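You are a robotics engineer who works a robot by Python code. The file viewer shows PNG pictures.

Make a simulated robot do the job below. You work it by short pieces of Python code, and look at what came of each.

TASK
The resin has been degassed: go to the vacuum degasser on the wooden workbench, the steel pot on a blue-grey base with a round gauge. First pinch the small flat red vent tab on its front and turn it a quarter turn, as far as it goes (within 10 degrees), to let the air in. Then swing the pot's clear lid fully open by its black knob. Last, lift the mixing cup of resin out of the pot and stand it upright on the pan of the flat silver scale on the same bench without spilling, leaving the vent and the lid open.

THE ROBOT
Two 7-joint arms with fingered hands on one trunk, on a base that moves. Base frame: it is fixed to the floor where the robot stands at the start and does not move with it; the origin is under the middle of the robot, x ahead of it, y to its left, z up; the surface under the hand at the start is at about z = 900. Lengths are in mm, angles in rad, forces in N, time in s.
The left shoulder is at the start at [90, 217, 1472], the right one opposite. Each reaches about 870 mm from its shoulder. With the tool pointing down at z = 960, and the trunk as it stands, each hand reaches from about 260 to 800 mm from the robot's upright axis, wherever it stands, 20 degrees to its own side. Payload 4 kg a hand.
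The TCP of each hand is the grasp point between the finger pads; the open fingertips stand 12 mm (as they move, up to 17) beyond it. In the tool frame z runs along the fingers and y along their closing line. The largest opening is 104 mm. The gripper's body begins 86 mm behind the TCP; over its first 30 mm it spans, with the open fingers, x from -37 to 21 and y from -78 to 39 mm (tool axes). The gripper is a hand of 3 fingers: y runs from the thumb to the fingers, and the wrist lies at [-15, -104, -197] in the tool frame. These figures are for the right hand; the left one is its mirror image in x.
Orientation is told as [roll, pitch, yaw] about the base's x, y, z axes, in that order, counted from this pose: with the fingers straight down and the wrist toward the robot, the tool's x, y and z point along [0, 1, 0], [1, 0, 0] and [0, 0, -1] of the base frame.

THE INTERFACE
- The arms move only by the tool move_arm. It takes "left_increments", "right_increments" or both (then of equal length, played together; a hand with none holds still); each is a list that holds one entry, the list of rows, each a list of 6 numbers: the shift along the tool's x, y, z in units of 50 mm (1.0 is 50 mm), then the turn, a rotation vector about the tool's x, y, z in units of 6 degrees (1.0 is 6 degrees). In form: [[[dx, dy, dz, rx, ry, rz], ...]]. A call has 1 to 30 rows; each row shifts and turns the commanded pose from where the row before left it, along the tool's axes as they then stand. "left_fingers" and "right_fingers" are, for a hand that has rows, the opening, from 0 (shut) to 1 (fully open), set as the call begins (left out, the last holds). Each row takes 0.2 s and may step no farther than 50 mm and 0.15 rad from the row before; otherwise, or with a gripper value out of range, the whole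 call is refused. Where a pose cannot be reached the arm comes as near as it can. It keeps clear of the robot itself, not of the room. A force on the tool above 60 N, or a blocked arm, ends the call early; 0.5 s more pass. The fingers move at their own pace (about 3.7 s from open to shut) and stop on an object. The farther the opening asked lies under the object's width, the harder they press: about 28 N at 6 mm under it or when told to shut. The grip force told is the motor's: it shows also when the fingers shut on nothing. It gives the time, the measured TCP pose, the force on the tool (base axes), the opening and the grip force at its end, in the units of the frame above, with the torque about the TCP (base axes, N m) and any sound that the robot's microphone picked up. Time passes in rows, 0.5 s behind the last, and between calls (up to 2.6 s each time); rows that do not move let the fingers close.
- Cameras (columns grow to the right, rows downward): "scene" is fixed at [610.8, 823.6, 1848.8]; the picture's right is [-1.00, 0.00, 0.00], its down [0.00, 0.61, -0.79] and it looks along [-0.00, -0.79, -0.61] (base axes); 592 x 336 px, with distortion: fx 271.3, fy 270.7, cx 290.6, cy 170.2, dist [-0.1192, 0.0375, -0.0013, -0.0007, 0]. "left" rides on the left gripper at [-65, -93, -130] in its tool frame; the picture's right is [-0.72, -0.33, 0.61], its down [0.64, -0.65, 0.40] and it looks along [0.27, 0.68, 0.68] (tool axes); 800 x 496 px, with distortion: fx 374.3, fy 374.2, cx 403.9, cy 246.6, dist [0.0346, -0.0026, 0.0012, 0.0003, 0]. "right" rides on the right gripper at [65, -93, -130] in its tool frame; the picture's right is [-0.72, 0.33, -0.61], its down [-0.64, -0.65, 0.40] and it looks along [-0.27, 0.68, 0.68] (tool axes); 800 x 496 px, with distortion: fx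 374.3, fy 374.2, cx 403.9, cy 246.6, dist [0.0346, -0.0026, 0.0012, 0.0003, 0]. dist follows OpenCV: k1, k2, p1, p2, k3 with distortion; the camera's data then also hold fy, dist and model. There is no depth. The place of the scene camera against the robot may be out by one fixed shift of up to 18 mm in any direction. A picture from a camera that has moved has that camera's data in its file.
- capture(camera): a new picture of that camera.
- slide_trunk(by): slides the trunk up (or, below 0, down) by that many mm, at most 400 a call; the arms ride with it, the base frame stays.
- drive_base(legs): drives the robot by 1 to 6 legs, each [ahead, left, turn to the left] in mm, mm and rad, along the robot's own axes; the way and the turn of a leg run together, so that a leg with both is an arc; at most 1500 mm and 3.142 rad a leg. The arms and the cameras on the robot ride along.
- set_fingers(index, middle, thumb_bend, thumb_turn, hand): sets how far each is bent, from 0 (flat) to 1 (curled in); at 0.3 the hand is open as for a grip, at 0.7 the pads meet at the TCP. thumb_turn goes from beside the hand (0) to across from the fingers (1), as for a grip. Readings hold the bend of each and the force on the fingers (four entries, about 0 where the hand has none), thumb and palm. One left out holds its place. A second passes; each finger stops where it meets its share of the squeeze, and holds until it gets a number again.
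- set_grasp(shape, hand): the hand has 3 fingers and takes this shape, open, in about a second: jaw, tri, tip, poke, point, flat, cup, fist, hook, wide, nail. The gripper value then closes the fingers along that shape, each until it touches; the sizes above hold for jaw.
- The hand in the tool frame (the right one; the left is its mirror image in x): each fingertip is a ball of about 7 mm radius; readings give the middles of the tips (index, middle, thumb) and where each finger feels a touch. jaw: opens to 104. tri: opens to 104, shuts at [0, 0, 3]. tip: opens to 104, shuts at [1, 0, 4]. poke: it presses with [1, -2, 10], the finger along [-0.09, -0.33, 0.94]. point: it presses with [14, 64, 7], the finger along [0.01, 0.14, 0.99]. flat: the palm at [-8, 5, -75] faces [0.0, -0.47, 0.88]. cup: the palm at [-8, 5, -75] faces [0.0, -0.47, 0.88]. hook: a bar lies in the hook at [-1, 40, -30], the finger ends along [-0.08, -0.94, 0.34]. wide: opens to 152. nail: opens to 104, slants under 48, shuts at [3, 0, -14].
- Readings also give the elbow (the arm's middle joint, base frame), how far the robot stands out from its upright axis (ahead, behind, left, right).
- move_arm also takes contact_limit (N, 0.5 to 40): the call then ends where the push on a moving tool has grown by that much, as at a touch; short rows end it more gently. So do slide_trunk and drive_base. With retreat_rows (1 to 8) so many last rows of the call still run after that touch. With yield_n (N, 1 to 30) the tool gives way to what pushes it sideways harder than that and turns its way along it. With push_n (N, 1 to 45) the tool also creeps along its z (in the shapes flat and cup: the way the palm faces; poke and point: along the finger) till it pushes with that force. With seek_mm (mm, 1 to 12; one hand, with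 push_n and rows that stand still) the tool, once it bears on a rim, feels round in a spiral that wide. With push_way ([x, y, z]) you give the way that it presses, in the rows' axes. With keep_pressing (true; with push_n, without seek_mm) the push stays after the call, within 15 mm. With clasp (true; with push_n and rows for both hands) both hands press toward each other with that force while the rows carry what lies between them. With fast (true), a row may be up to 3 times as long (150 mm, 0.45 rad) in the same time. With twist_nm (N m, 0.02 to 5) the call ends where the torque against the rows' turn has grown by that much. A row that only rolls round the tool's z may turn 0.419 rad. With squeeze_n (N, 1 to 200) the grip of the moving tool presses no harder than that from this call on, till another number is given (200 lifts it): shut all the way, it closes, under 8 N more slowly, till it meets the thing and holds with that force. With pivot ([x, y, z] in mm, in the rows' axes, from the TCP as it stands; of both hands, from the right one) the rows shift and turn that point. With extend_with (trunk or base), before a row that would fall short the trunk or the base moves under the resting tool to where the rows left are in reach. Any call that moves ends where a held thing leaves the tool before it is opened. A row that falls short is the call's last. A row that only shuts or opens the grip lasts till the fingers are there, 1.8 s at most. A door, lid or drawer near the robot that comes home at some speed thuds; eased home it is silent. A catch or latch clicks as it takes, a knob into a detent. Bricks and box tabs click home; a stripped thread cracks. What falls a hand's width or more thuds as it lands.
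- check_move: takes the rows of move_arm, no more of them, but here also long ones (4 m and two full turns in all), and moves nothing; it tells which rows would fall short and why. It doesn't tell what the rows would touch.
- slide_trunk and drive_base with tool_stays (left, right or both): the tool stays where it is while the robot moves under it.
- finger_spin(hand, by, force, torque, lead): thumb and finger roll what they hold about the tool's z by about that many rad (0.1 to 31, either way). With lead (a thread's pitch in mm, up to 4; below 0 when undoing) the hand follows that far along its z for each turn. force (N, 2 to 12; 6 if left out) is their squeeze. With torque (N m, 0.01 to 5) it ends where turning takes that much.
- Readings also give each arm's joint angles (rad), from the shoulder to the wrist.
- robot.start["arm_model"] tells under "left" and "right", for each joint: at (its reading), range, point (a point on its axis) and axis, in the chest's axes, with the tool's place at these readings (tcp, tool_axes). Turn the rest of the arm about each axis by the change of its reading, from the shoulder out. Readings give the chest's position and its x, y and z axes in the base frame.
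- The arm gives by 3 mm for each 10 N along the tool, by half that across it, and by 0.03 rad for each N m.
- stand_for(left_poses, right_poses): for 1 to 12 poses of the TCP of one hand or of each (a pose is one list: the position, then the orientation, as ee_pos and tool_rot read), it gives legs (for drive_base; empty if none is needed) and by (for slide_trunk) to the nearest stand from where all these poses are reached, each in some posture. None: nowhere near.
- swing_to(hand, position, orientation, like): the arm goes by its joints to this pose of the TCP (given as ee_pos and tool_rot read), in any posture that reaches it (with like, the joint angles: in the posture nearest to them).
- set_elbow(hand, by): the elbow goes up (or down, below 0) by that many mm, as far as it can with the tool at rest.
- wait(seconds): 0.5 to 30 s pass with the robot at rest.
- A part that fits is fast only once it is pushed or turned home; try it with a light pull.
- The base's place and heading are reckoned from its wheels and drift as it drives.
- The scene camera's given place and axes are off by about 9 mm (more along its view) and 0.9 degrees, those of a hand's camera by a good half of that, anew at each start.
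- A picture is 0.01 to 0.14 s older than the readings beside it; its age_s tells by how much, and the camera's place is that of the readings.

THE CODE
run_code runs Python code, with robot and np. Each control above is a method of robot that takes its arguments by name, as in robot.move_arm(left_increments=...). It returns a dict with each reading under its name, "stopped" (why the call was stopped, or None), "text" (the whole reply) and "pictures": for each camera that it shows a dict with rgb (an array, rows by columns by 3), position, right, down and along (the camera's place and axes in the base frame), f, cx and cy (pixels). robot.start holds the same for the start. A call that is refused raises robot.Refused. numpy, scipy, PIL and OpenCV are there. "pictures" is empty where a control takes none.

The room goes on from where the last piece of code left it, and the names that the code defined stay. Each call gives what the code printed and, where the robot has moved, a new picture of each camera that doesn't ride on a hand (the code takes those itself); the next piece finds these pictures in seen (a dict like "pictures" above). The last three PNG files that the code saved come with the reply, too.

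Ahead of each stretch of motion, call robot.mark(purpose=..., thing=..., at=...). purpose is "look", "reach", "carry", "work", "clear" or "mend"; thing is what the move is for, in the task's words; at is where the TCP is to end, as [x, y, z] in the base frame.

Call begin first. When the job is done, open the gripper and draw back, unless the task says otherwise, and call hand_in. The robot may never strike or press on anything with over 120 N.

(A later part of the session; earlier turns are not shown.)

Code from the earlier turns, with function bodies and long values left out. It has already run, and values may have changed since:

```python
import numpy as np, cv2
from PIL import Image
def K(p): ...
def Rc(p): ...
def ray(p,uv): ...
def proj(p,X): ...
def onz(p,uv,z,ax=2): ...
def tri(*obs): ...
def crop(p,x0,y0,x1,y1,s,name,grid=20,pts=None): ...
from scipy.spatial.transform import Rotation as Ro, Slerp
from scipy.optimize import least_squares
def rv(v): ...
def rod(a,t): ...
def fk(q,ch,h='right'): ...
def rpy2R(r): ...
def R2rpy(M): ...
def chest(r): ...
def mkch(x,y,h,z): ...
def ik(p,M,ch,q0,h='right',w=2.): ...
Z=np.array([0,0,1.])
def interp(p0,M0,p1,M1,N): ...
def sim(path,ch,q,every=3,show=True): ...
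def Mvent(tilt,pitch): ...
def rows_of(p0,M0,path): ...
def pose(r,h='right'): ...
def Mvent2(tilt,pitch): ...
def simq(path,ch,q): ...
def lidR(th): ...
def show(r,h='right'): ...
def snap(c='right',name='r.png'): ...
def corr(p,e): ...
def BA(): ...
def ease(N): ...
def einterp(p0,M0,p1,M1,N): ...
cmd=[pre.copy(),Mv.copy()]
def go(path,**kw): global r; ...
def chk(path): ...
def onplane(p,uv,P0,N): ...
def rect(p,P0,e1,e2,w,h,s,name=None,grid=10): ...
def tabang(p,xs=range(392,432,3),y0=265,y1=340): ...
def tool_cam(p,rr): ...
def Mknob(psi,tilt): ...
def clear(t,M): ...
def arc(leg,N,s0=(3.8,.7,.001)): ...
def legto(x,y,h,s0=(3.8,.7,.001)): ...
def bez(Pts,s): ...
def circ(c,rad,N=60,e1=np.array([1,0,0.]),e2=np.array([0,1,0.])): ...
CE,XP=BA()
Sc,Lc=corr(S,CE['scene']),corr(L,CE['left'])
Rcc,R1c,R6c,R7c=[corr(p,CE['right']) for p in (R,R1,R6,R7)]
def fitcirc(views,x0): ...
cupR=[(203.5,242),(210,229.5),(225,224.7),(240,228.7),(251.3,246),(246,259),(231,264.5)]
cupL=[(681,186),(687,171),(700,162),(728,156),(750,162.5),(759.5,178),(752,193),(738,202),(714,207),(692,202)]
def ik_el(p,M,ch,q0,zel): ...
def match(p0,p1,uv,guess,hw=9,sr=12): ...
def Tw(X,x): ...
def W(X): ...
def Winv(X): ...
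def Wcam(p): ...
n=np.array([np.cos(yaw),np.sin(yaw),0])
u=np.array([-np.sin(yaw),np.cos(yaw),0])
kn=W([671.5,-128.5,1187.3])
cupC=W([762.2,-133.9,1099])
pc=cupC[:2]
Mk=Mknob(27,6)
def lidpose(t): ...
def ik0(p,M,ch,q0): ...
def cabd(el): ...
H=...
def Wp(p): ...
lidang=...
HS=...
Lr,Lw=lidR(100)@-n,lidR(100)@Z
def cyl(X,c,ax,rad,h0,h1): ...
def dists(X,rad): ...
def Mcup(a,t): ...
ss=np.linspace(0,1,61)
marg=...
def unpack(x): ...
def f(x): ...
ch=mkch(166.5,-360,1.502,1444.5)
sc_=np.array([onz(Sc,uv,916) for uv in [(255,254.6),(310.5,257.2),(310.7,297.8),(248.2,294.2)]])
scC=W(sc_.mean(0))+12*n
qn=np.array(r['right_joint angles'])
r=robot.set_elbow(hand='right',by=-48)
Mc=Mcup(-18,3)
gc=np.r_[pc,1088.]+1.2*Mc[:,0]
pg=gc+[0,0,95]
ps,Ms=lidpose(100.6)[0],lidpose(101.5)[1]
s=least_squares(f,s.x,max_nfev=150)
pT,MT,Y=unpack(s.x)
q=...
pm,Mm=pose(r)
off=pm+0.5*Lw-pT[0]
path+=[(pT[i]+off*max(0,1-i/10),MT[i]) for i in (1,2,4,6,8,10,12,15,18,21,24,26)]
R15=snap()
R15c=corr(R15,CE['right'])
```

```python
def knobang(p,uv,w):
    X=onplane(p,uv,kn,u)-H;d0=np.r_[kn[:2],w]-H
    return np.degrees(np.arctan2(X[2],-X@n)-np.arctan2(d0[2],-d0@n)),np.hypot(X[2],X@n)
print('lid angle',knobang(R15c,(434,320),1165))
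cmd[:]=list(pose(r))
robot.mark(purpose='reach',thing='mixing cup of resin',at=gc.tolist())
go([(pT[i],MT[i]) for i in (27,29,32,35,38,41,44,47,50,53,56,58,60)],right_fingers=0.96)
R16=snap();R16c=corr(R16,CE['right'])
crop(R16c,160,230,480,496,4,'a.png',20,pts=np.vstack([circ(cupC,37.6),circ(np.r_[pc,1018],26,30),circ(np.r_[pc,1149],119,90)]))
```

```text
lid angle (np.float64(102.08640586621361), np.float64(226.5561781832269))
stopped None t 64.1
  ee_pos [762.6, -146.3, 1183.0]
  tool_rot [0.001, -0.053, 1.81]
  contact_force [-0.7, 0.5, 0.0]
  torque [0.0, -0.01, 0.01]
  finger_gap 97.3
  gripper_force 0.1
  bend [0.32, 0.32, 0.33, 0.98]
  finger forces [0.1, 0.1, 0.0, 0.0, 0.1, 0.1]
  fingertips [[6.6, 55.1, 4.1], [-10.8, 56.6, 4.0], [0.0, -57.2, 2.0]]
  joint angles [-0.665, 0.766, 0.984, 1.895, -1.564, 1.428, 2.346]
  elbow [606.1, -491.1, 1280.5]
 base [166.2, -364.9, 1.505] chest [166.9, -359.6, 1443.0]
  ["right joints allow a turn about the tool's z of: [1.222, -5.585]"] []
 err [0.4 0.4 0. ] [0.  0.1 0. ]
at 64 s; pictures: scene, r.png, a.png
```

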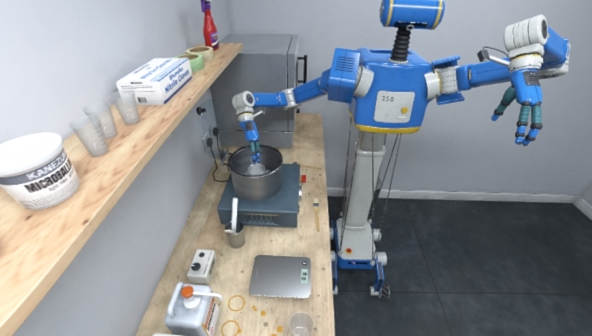

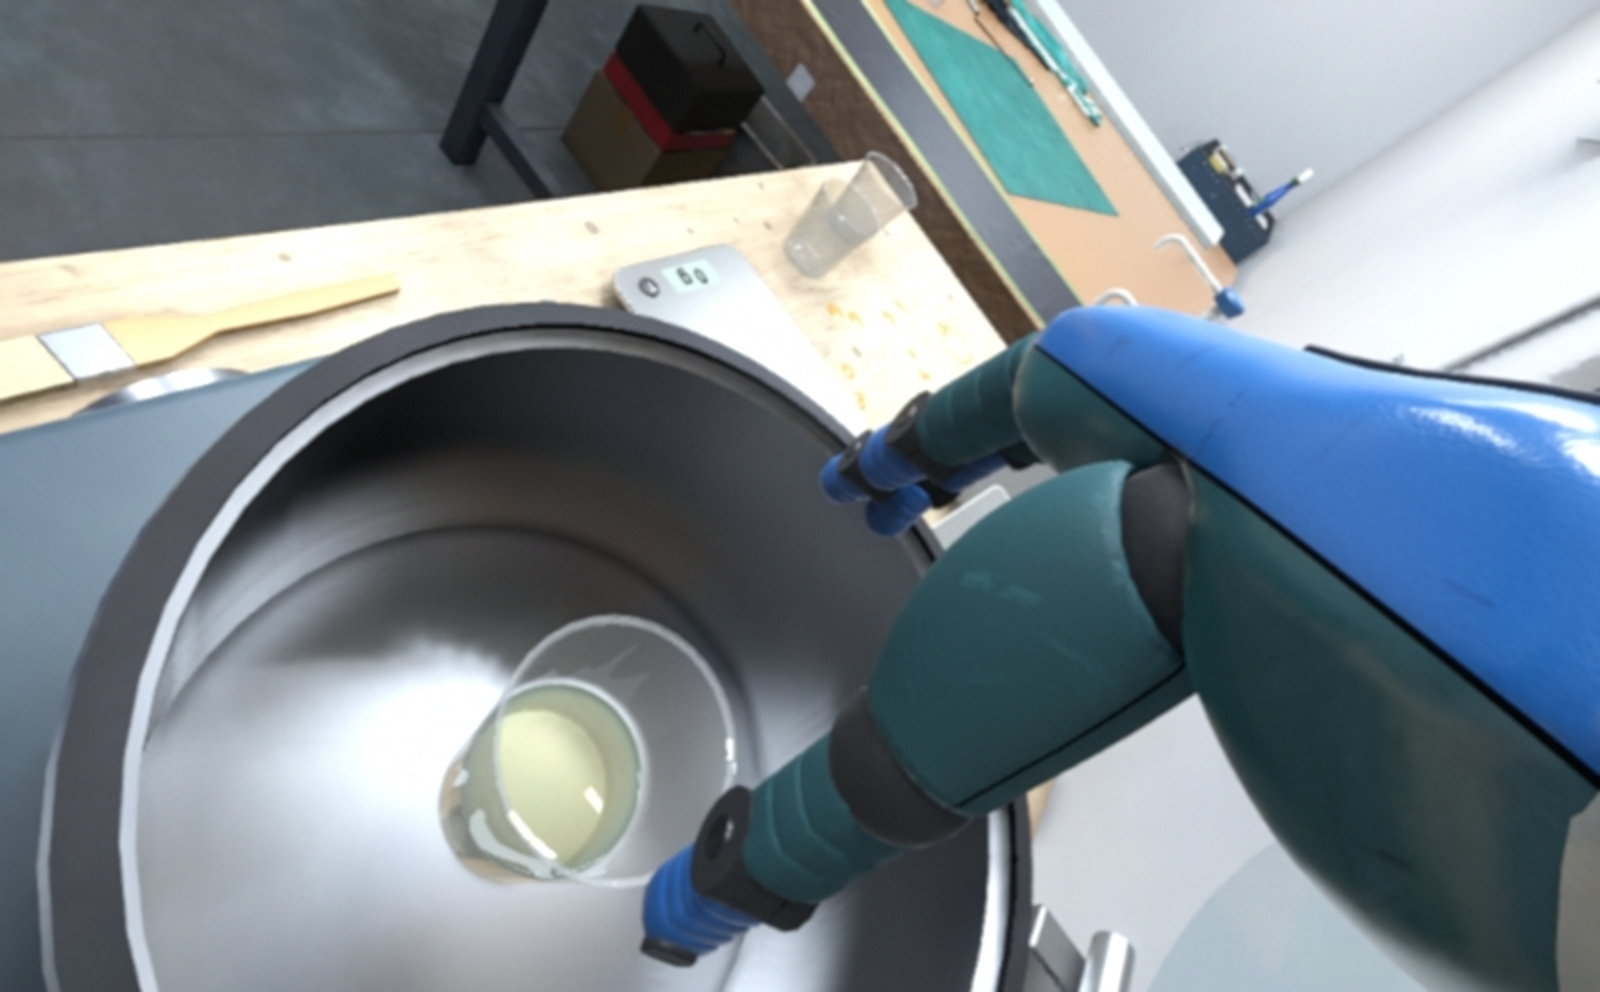

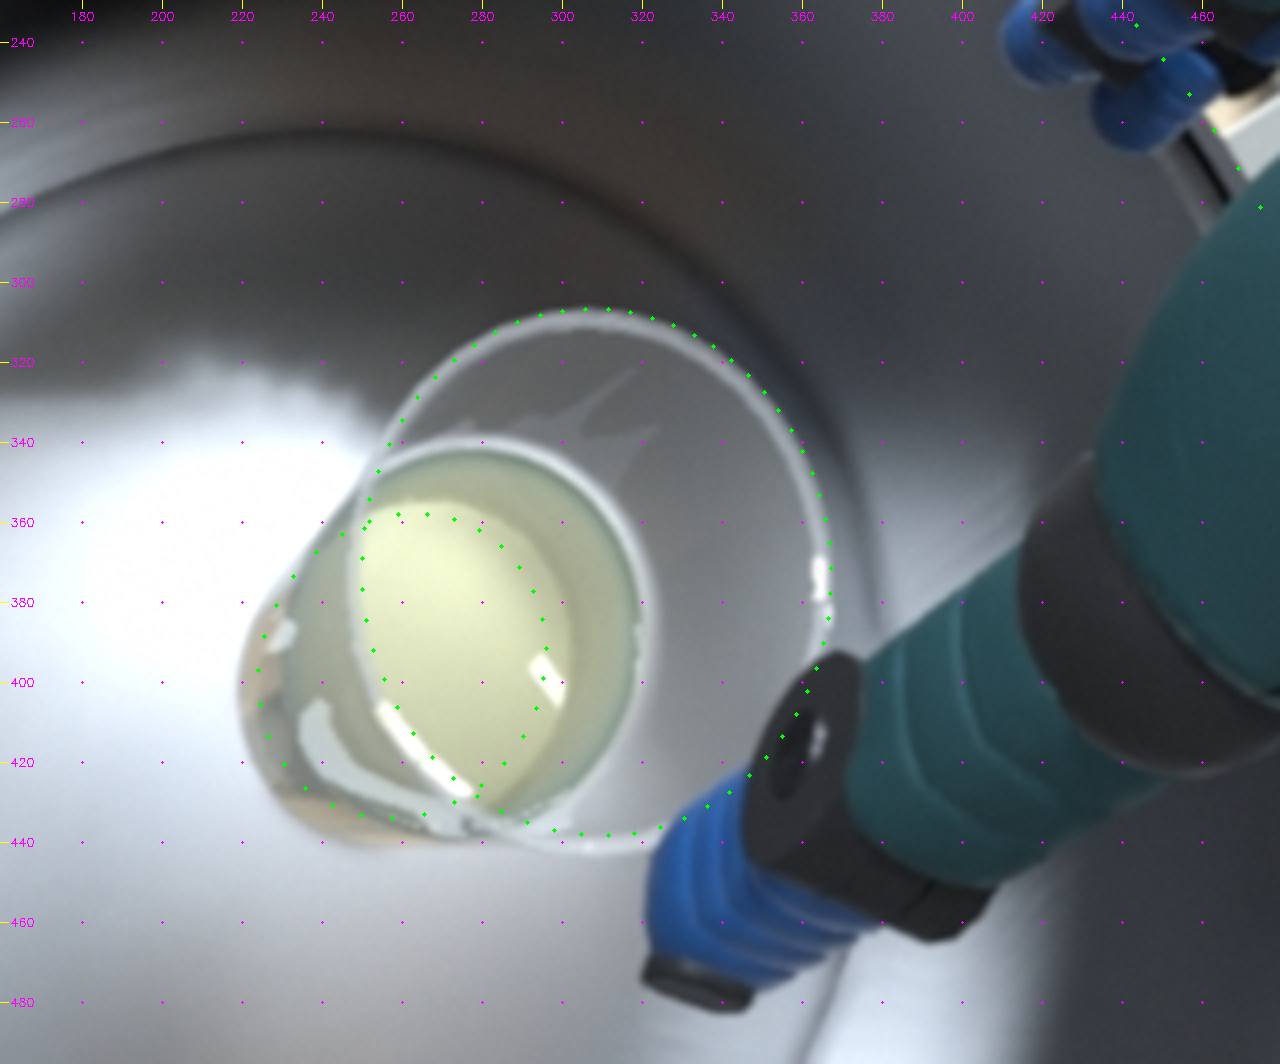

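```python
c16=[(246.3,372),(256,340),(275,315.5),(306,306.3),(340,316.5),(361,345),(367,378),(306,443.3),(275,434),(253,408)]
x,sd=fitcirc([(R16c,c16*2),(Wp(Rcc),cupR),(Wp(Lc),cupL),(Wp(R7c),[(0,204),(17,215),(25.7,233),(19,256),(0,277.5)])],[763,-146,1100,38]);print(x,sd)
cupC=np.array(x[:3]);print('tare',tri((R16c,(324.3,143.3)),(Wp(Lc),(621.3,480)),(Wp(Sc),(304,262.7))),W(XP['tare']))
gc=cupC+[0,0,-11.5]+1.2*Mc[:,0]-0.8*Mc[:,1];print(gc)
if np.linalg.norm(cupC-[763.3,-146.4,1099])<5:
    robot.mark(purpose='reach',thing='mixing cup of resin',at=gc.tolist())
    go(einterp(*cmd,gc,Mc,8))
    R17=snap();R17c=corr(R17,CE['right'])
    pp,MM=pose(r);tp=pp+np.array(r['right_fingertips'])@MM.T;print(tp,np.linalg.norm((tp-cupC)[:,:2],axis=1))
    crop(R17c,240,190,540,496,4,'a.png',20,pts=np.vstack([circ(cupC,38.5),tp]))
```

```text
[ 763.2 -147.1 1098.9   38.4] 0.9
tare (array([565.3, 214.4, 916.7]), [1.1, 0.7, 0.6]) [565.295 214.672 917.097]
[ 762.223 -148.16  1087.358]
stopped None t 66.1
  ee_pos [761.5, -148.7, 1087.1]
  tool_rot [0.005, -0.056, 1.811]
  contact_force [0.3, -0.2, -0.6]
  torque [0.03, -0.02, -0.02]
  finger_gap 97.3
  gripper_force 0.1
  bend [0.32, 0.32, 0.33, 0.98]
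  finger forces [0.0, 0.0, 0.0, 0.1, 0.0, 0.0]
  fingertips [[6.6, 55.1, 4.1], [-10.8, 56.6, 4.0], [0.0, -57.2, 2.0]]
  joint angles [-0.618, 0.648, 0.829, 1.785, -1.669, 1.316, 2.171]
  elbow [580.3, -484.6, 1246.4]
 base [166.2, -364.9, 1.505] chest [166.7, -360.0, 1442.8]
  ["right joints allow a turn about the tool's z of: [1.222, -5.411]"] []
 err [-0.7 -0.5 -0.3] [0.1 0.3 0.1]
[[ 741.928  -96.62  1086.123]
 [ 758.472  -91.026 1086.22 ]
 [ 775.05  -204.064 1081.902]] [54.779 56.273 58.184]
at 66 s; pictures: scene, r.png, a.png
```

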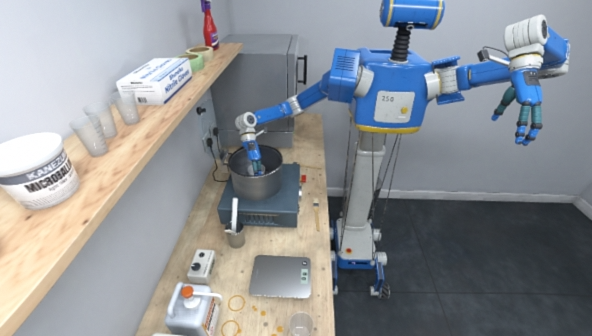

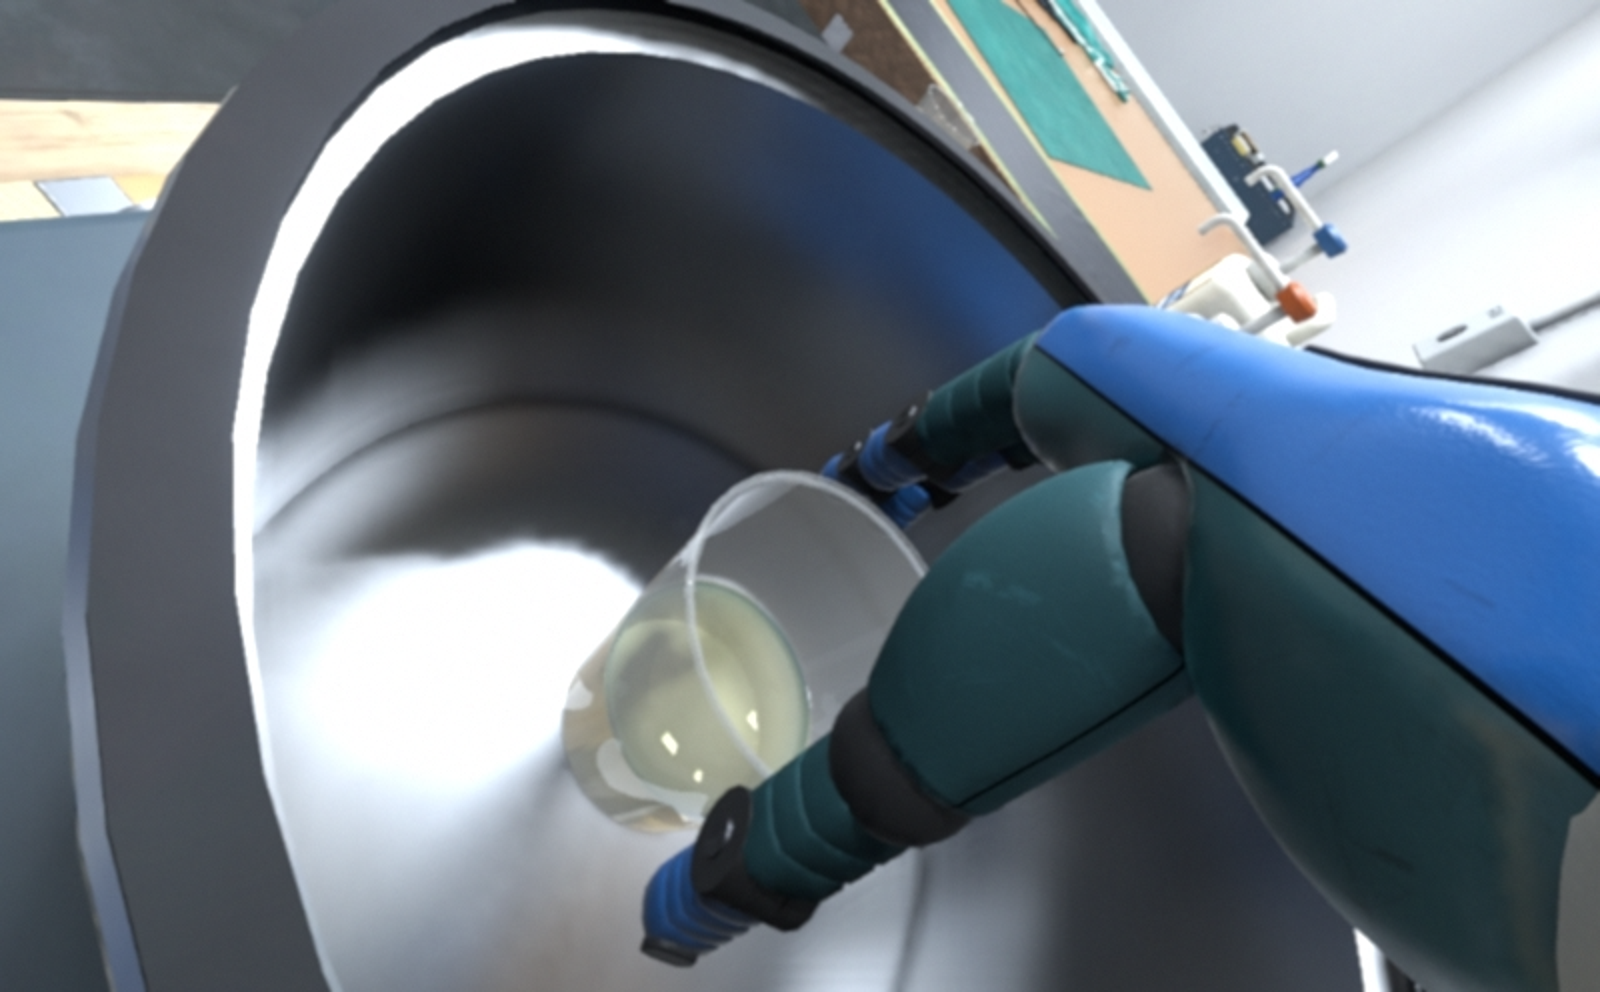

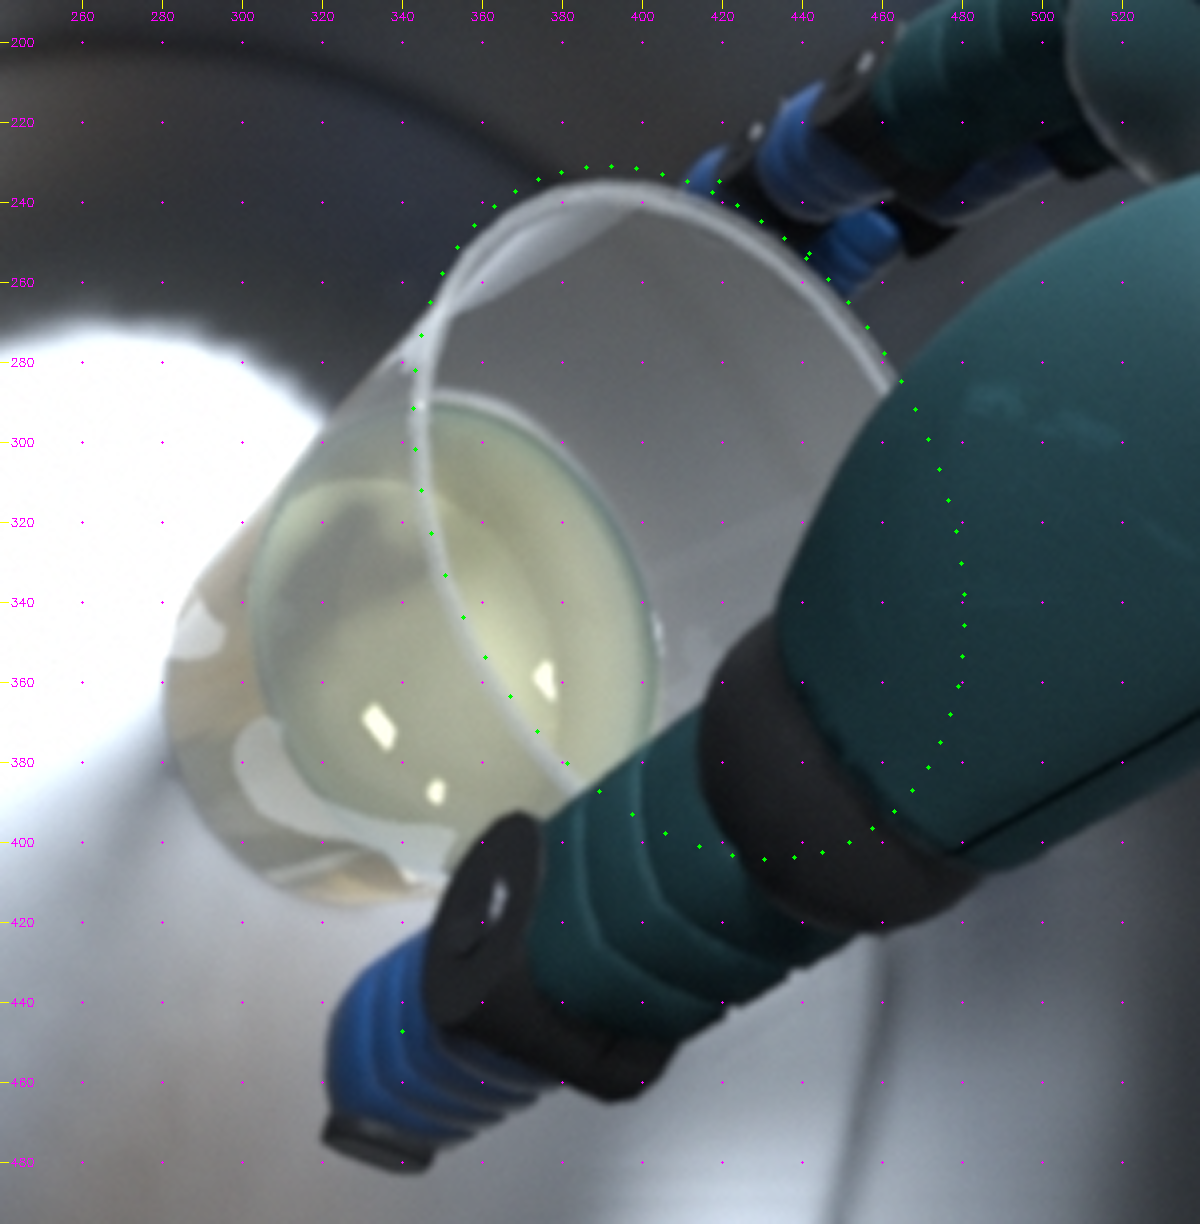

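```python
go([tuple(cmd)],right_fingers=0.0,squeeze_n=8)
R18=snap();R18c=corr(R18,CE['right']);r18=r
pp,MM=pose(r);tp=pp+np.array(r['right_fingertips'])@MM.T;print(tp,np.linalg.norm((tp-cupC)[:,:2],axis=1))
if r.get('right_touch'): print([pp+MM@t for t in r['right_touch'] if t])
crop(R18c,240,190,540,496,4,'a.png',20,pts=np.vstack([circ(cupC,38.5),circ(np.r_[cupC[:2],1016],30,40),tp]))
```

```text
stopped None t 68.3
  ee_pos [761.7, -148.7, 1087.1]
  tool_rot [0.005, -0.056, 1.811]
  contact_force [0.1, -0.5, -0.2]
  torque [0.03, -0.02, -0.04]
  finger_gap 75.0
  gripper_force 8.0
  bend [0.36, 0.47, 0.43, 0.99]
  finger forces [3.3, 3.0, 0.1, 0.0, 6.2, 0.1]
  fingertips [[5.3, 46.8, 5.2], [-11.4, 37.1, 3.9], [0.9, -42.2, 3.1]]
  joint angles [-0.618, 0.648, 0.829, 1.785, -1.669, 1.316, 2.171]
  elbow [580.3, -484.6, 1246.4]
 base [166.2, -364.9, 1.505] chest [166.9, -359.9, 1442.8]
  ["right joints allow a turn about the tool's z of: [1.222, -5.411]"] [('right_touch', [[5.3, 36.1, -12.4], [-10.9, 32.0, 3.5], [-0.2, -35.4, 2.4]])]
 err [-0.5 -0.5 -0.3] [0.1 0.3 0.1]
[[ 745.342 -104.301 1084.554]
 [ 763.889 -109.799 1085.226]
 [ 770.793 -189.674 1081.647]] [46.376 37.307 43.246]
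[array([ 748.203, -115.613, 1101.527]), array([ 764.622, -114.885, 1085.342]), array([ 770.259, -182.854, 1082.721])]
at 68 s; pictures: scene, r.png, a.png
```

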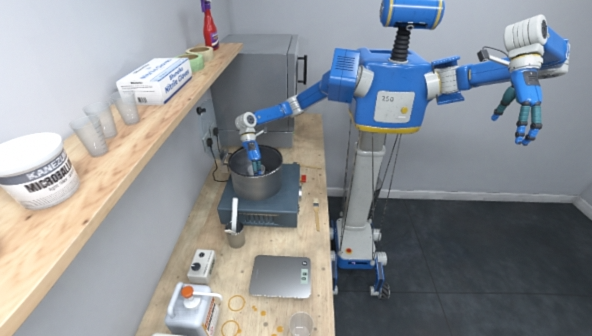

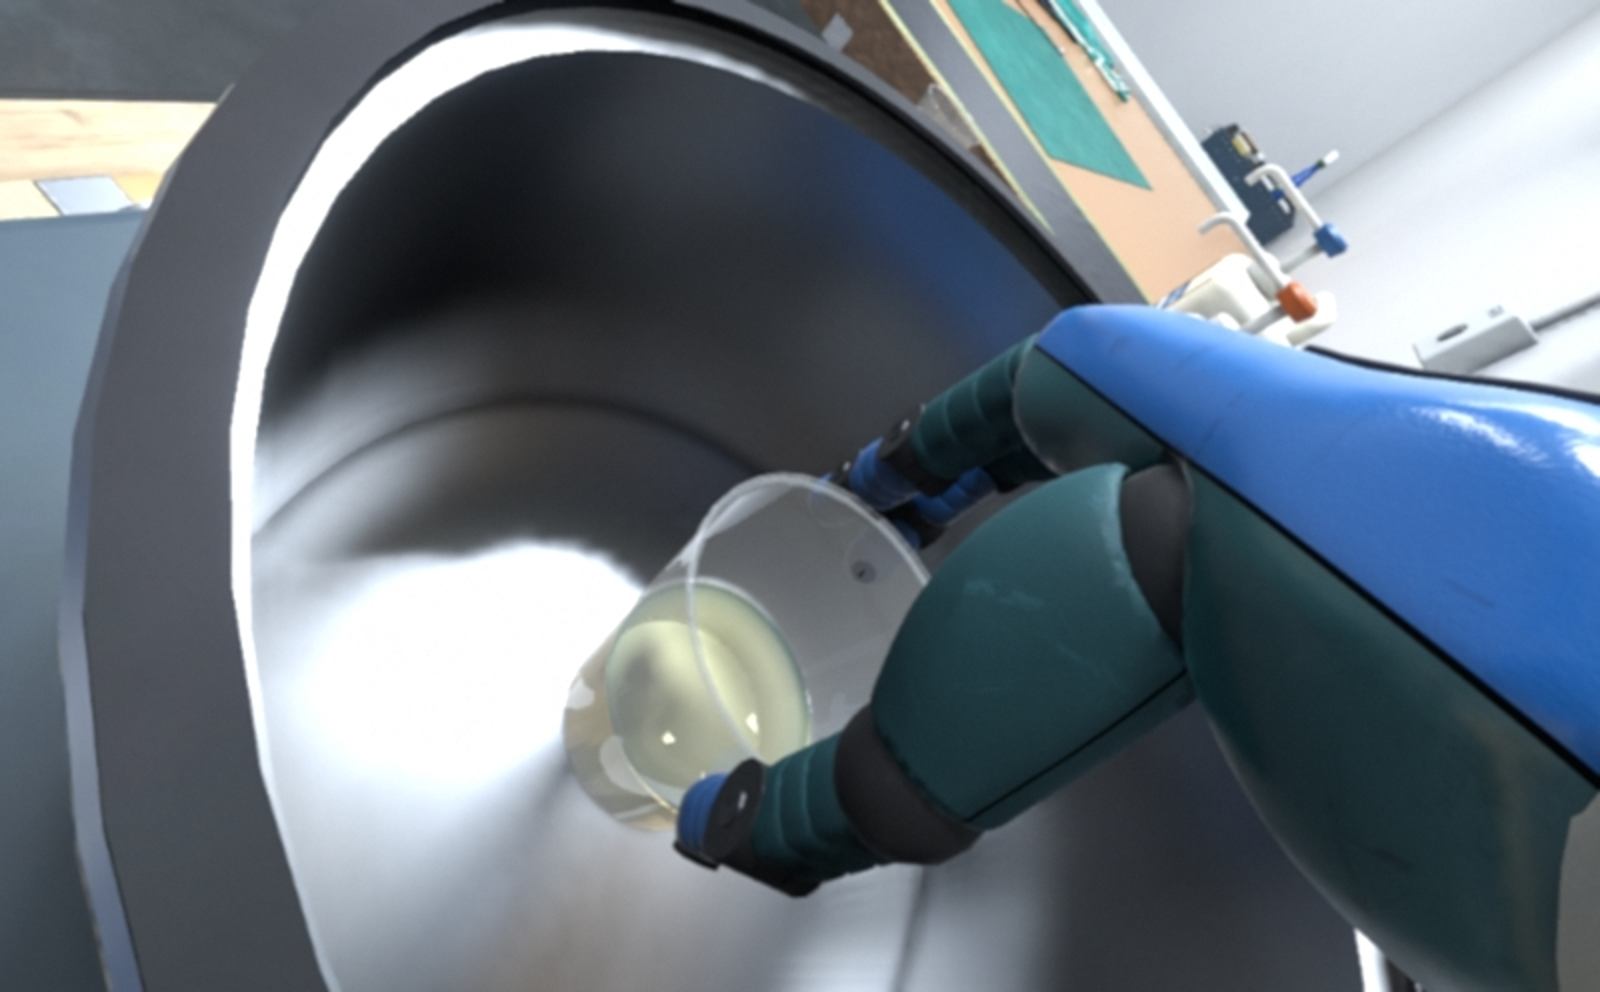

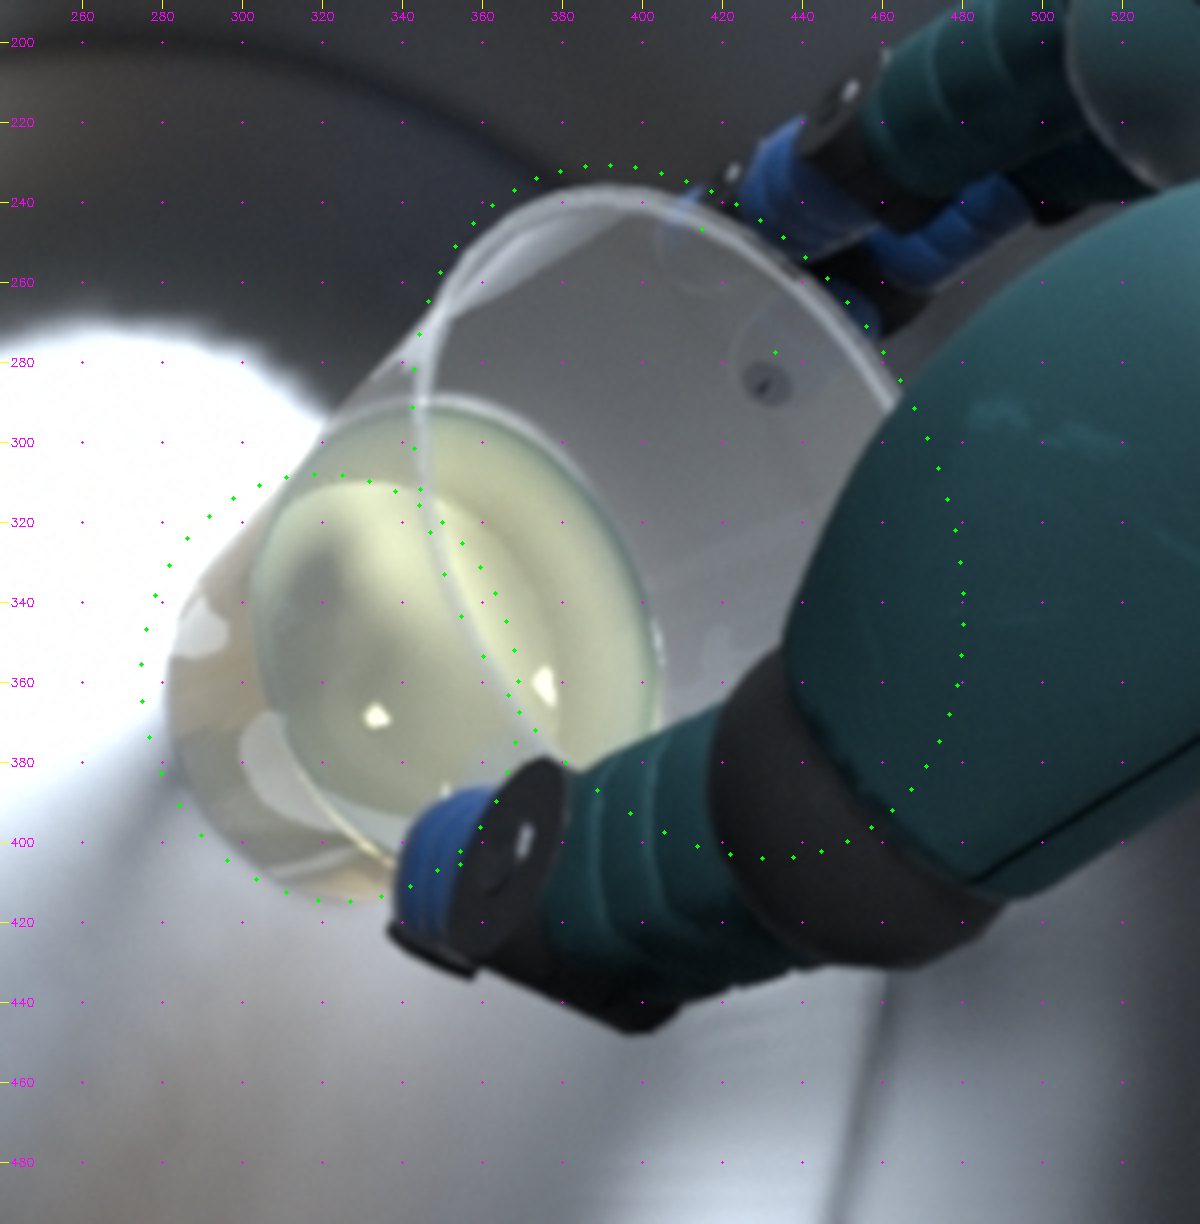

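```python
cb,_=fitcirc([(R16c,[(219,402),(224,422),(236,436),(252,441.5),(224,383)]),(R18c,[(280.3,365),(285,387),(300,406),(325,415.7),(284,345)]),(Wp(Lc),[(720,227.5),(702,224),(740,221.5)]),(Wp(Rcc),[(215,276.5),(225,273.5),(205,272)])],[763,-148,1020,29]);print('cup bottom',cb)
place=np.r_[scC[:2],916+gc[2]-cb[2]];print(place)
robot.mark(purpose='carry',thing='mixing cup of resin',at=place.tolist())
go([(gc+Z*h,Mc) for h in (2,7,15,26,38)])
R19=snap();R19c=corr(R19,CE['right'])
Image.fromarray(np.hstack([cv2.resize(p['rgb'][200:460,250:500],None,fx=3,fy=3,interpolation=cv2.INTER_CUBIC) for p in (R18,R19)])).save('a.png')
```

```text
cup bottom [ 765.8 -147.2 1014.4   28.1]
[665.603 263.704 988.958]
stopped None t 69.7
  ee_pos [760.5, -147.6, 1124.9]
  tool_rot [0.002, -0.054, 1.811]
  contact_force [-0.6, 0.1, -0.9]
  torque [-0.01, -0.01, 0.0]
  finger_gap 72.4
  gripper_force 8.2
  bend [0.38, 0.46, 0.44, 0.99]
  finger forces [0.0, 4.6, 0.1, 0.1, 4.7, 0.0]
  fingertips [[4.7, 46.3, 6.7], [-11.1, 37.5, 3.8], [0.7, -40.6, 3.2]]
  joint angles [-0.644, 0.689, 0.885, 1.843, -1.63, 1.356, 2.244]
  elbow [588.5, -488.9, 1257.9]
 base [166.2, -364.9, 1.505] chest [166.9, -359.9, 1442.8]
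  ["right joints allow a turn about the tool's z of: [1.222, -5.585]"] [('right_touch', [None, [-10.4, 32.9, 3.4], [-0.5, -35.4, 2.7]])]
 err [-1.7  0.6 -0.5] [0.1 0.1 0.1]
at 70 s; pictures: scene, r.png, a.png
```

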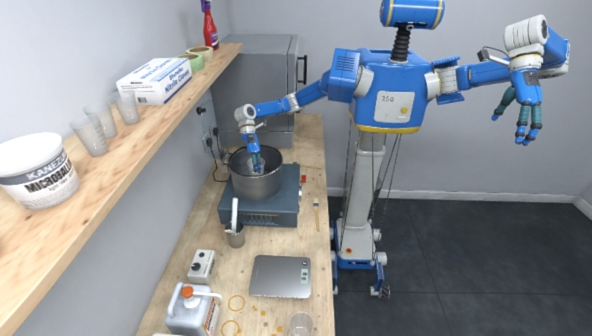

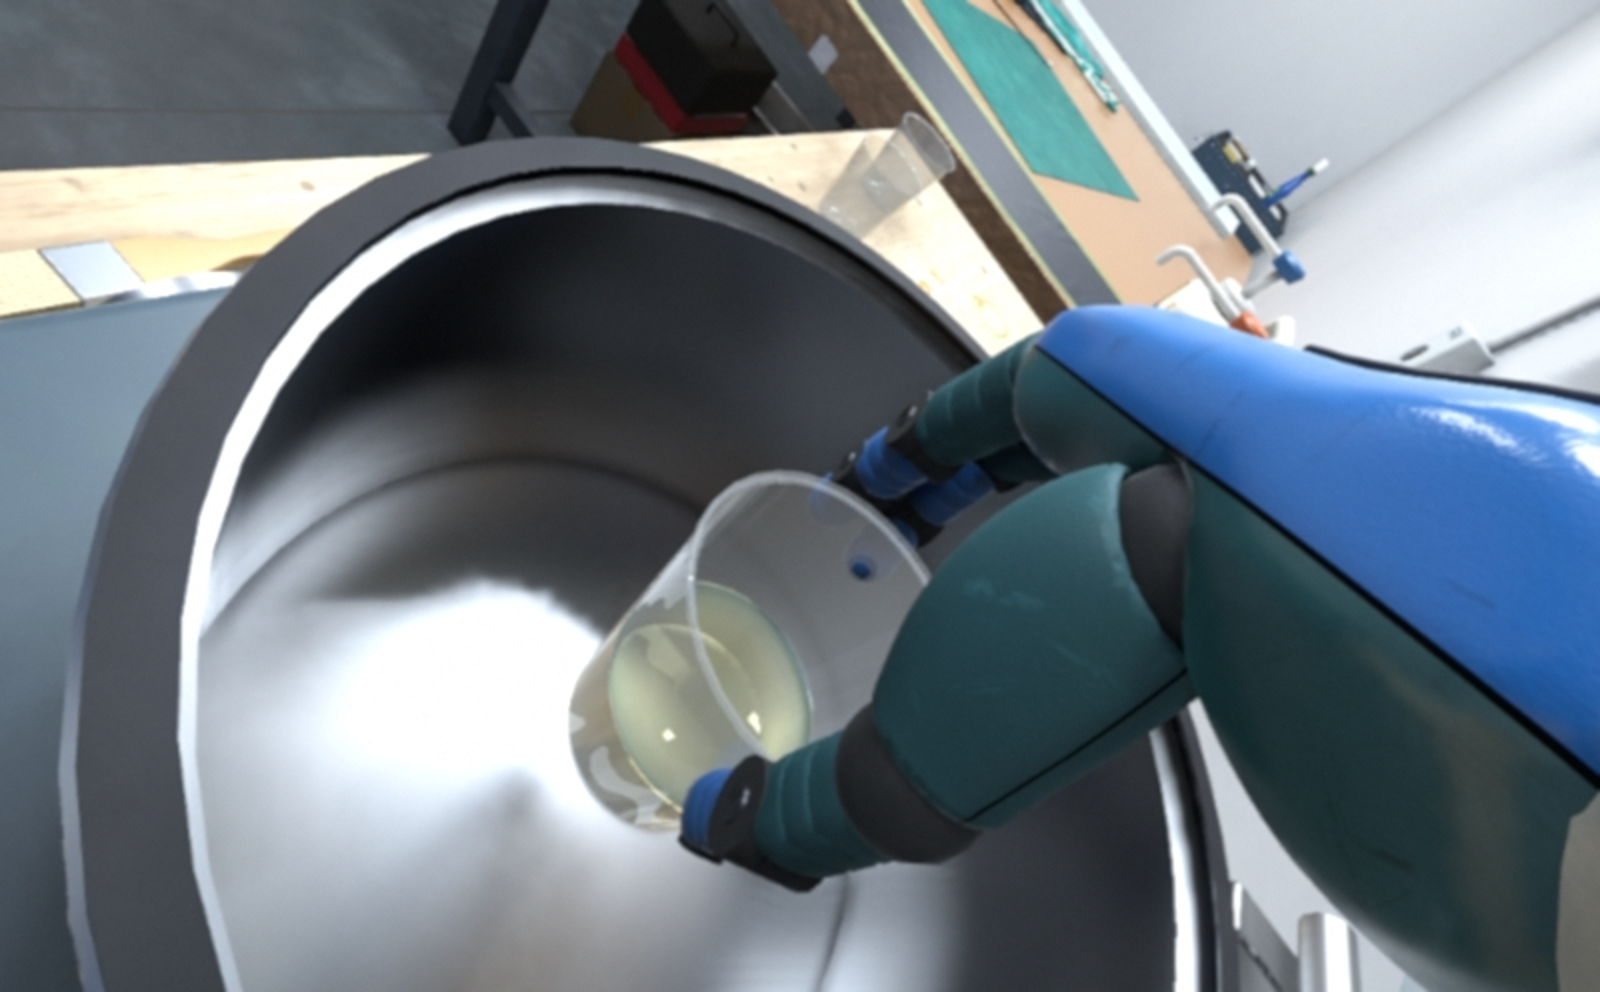

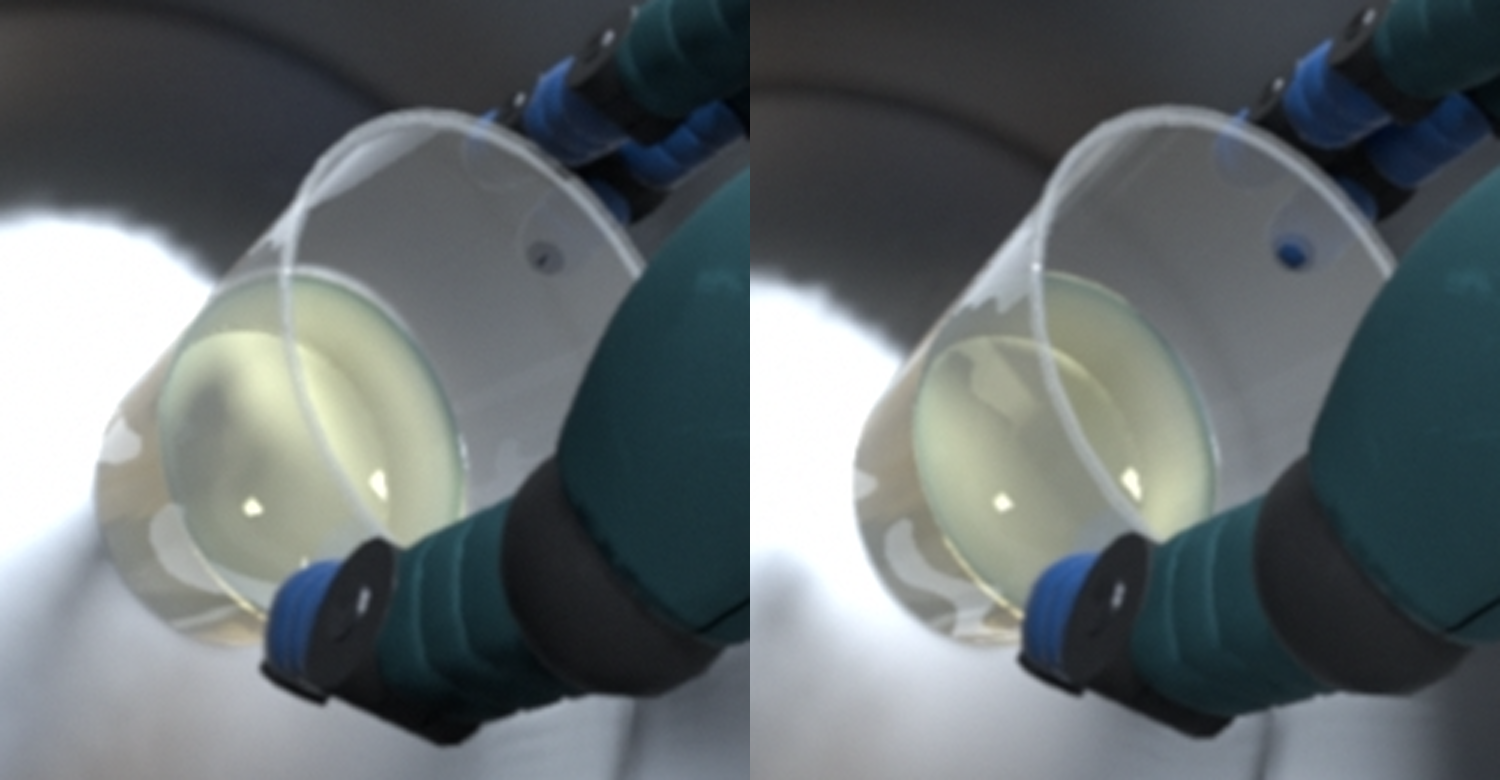

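```python
cmd[:]=list(pose(r))
top=place+[0,0,22];p0=cmd[0];dd=top-p0;dd[2]=0
ctrl=[p0,p0+[0,0,165]-10*n,p0+.12*dd+[0,0,185]-10*n,p0+.55*dd+[0,0,135],top+[0,0,150],top]
dense=np.array([bez(ctrl,s_) for s_ in np.linspace(0,1,400)]);al=np.r_[0,np.cumsum(np.linalg.norm(np.diff(dense,axis=0),axis=1))]
N=28;pts_=np.array([[np.interp(a,al,dense[:,k]) for k in range(3)] for a in ease(N)*al[-1]])
print(al[-1],'max acc',np.linalg.norm(np.diff(np.vstack([p0,p0,pts_,top]),2,axis=0),axis=1).max()/.04)
path=[(p,Mc) for p in pts_];q=np.array(r['right_joint angles']);worst=1e9
for i,(p,M) in enumerate(path):
    q,e=ik0(p,M,ch,q);D=dists(p+HS[:,:3]@M.T,HS[:,3]);cbp=circ(p-[0,0,74],30,24)
    dr=np.hypot(np.maximum(np.abs(np.linalg.norm(cbp[:,:2]-pc,axis=1)-112)-8,0),np.maximum(cbp[:,2]-1153,0)).min();worst=min(worst,dr)
    P_=fk(q,ch)[2];fa=np.linspace(P_[3],P_[5],8)
    if i%2: print(p.round(),'cup-rim',round(dr),{k:int(a.min()) for k,a in D.items() if a.min()<60 and k!='pot'},q.round(1),round(e,1),'forearm-pot',int(dists(fa,50)['pot'].min()))
print(worst);chk(path+[(place-[0,0,8],Mc)])
rr=robot.capture(camera='right');print(rr.get('right_finger forces'),rr.get('right_fingertips'))
```

```text
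640.9200013366273 max acc 275.5870648052242
[ 760. -147. 1134.] cup-rim 70 {'lid': 48} [-0.6  0.7  0.9  1.9 -1.6  1.4  2.3] 0.0 forearm-pot 117
[ 758. -146. 1160.] cup-rim 69 {'lid': 54} [-0.7  0.7  0.9  1.9 -1.6  1.4  2.3] 0.0 forearm-pot 136
[ 755. -140. 1200.] cup-rim 63 {} [-0.7  0.8  1.   1.9 -1.6  1.4  2.4] 0.0 forearm-pot 165
[ 747. -117. 1244.] cup-rim 44 {'shelf': 48} [-0.6  0.9  1.   2.  -1.5  1.5  2.5] 0.0 forearm-pot 186
[ 735.  -63. 1265.] cup-rim 38 {'shelf': 46} [-0.5  1.   0.9  1.9 -1.6  1.4  2.7] 0.0 forearm-pot 182
[ 721.    0. 1257.] cup-rim 30 {} [-0.4  1.1  0.7  1.9 -1.6  1.3  2.8] 0.0 forearm-pot 167
[ 708.   63. 1235.] cup-rim 67 {} [-0.2  1.2  0.5  1.8 -1.7  1.3  2.8] 0.0 forearm-pot 146
[ 696.  123. 1205.] cup-rim 128 {} [ 0.   1.1  0.2  1.7 -1.8  1.2  2.8] 0.0 forearm-pot 119
[ 685.  176. 1167.] cup-rim 181 {} [ 0.2  1.   0.1  1.5 -1.9  1.2  2.8] 0.0 forearm-pot 96
[ 676.  218. 1126.] cup-rim 224 {} [ 0.3  0.9 -0.   1.3 -2.   1.1  2.7] 0.0 forearm-pot 80
[ 670.  246. 1084.] cup-rim 253 {} [ 0.4  0.8 -0.1  1.2 -2.   1.   2.6] 0.0 forearm-pot 70
[ 667.  260. 1046.] cup-rim 267 {} [ 0.5  0.8 -0.1  1.  -2.   0.9  2.5] 0.0 forearm-pot 58
[ 666.  263. 1020.] cup-rim 271 {} [ 0.5  0.7 -0.1  0.9 -2.   0.9  2.5] 0.0 forearm-pot 51
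[ 666.  264. 1011.] cup-rim 272 {} [ 0.5  0.7 -0.1  0.9 -2.   0.9  2.4] 0.0 forearm-pot 49
30.231368603359364
every row is in reach
right fingertips at the last pose, as now bent (base frame): [[652.0, 307.0, 977.0], [669.0, 303.0, 979.0], [677.0, 223.0, 976.0]]
None None
at 70 s; pictures: scene
```

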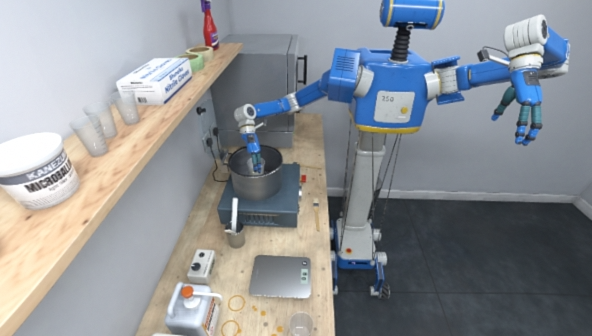

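```python
robot.mark(purpose='carry',thing='mixing cup of resin',at=place.tolist())
go(path,right_fingers=0.0,squeeze_n=10)
R20=snap();R20c=corr(R20,CE['right'])
Image.fromarray(np.hstack([cv2.resize(p['rgb'][200:460,250:500],None,fx=3,fy=3,interpolation=cv2.INTER_CUBIC) for p in (R18,R20)])).save('a.png')
crop(Wcam(seen['scene']),200,130,350,320,6,'b.png',20,pts=circ(scC,28,20))
P_=fk(np.array(r['right_joint angles']),chest(r))[2];print('forearm-pot',dists(np.linspace(P_[3],P_[5],8),50)['pot'].min())
```

```text
stopped None t 75.7
  ee_pos [666.8, 263.6, 1011.1]
  tool_rot [-0.005, -0.054, 1.812]
  contact_force [0.2, -0.3, -0.8]
  torque [-0.01, 0.01, 0.01]
  finger_gap 68.9
  gripper_force 10.2
  bend [0.41, 0.46, 0.45, 0.99]
  finger forces [0.3, 7.1, 0.0, 0.0, 7.7, 0.0]
  fingertips [[4.8, 42.6, 5.5], [-11.1, 37.5, 3.8], [0.3, -38.8, 3.3]]
  joint angles [0.499, 0.766, -0.188, 0.923, -1.934, 0.862, 2.478]
  elbow [606.8, -147.3, 1258.9]
 base [166.2, -364.9, 1.505] chest [167.2, -357.6, 1444.1]
  ["right joints allow a turn about the tool's z of: [0.349, -0.349]"] [('right_touch', [[3.9, 37.6, -10.9], [-10.7, 32.8, 3.3], [-0.8, -34.1, 2.2]])]
 err [ 1.2 -0.1  0.1] [ 0.2 -0.3  0.1]
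forearm-pot 47.70519783070826
at 76 s; pictures: scene, r.png, a.png, b.png
```

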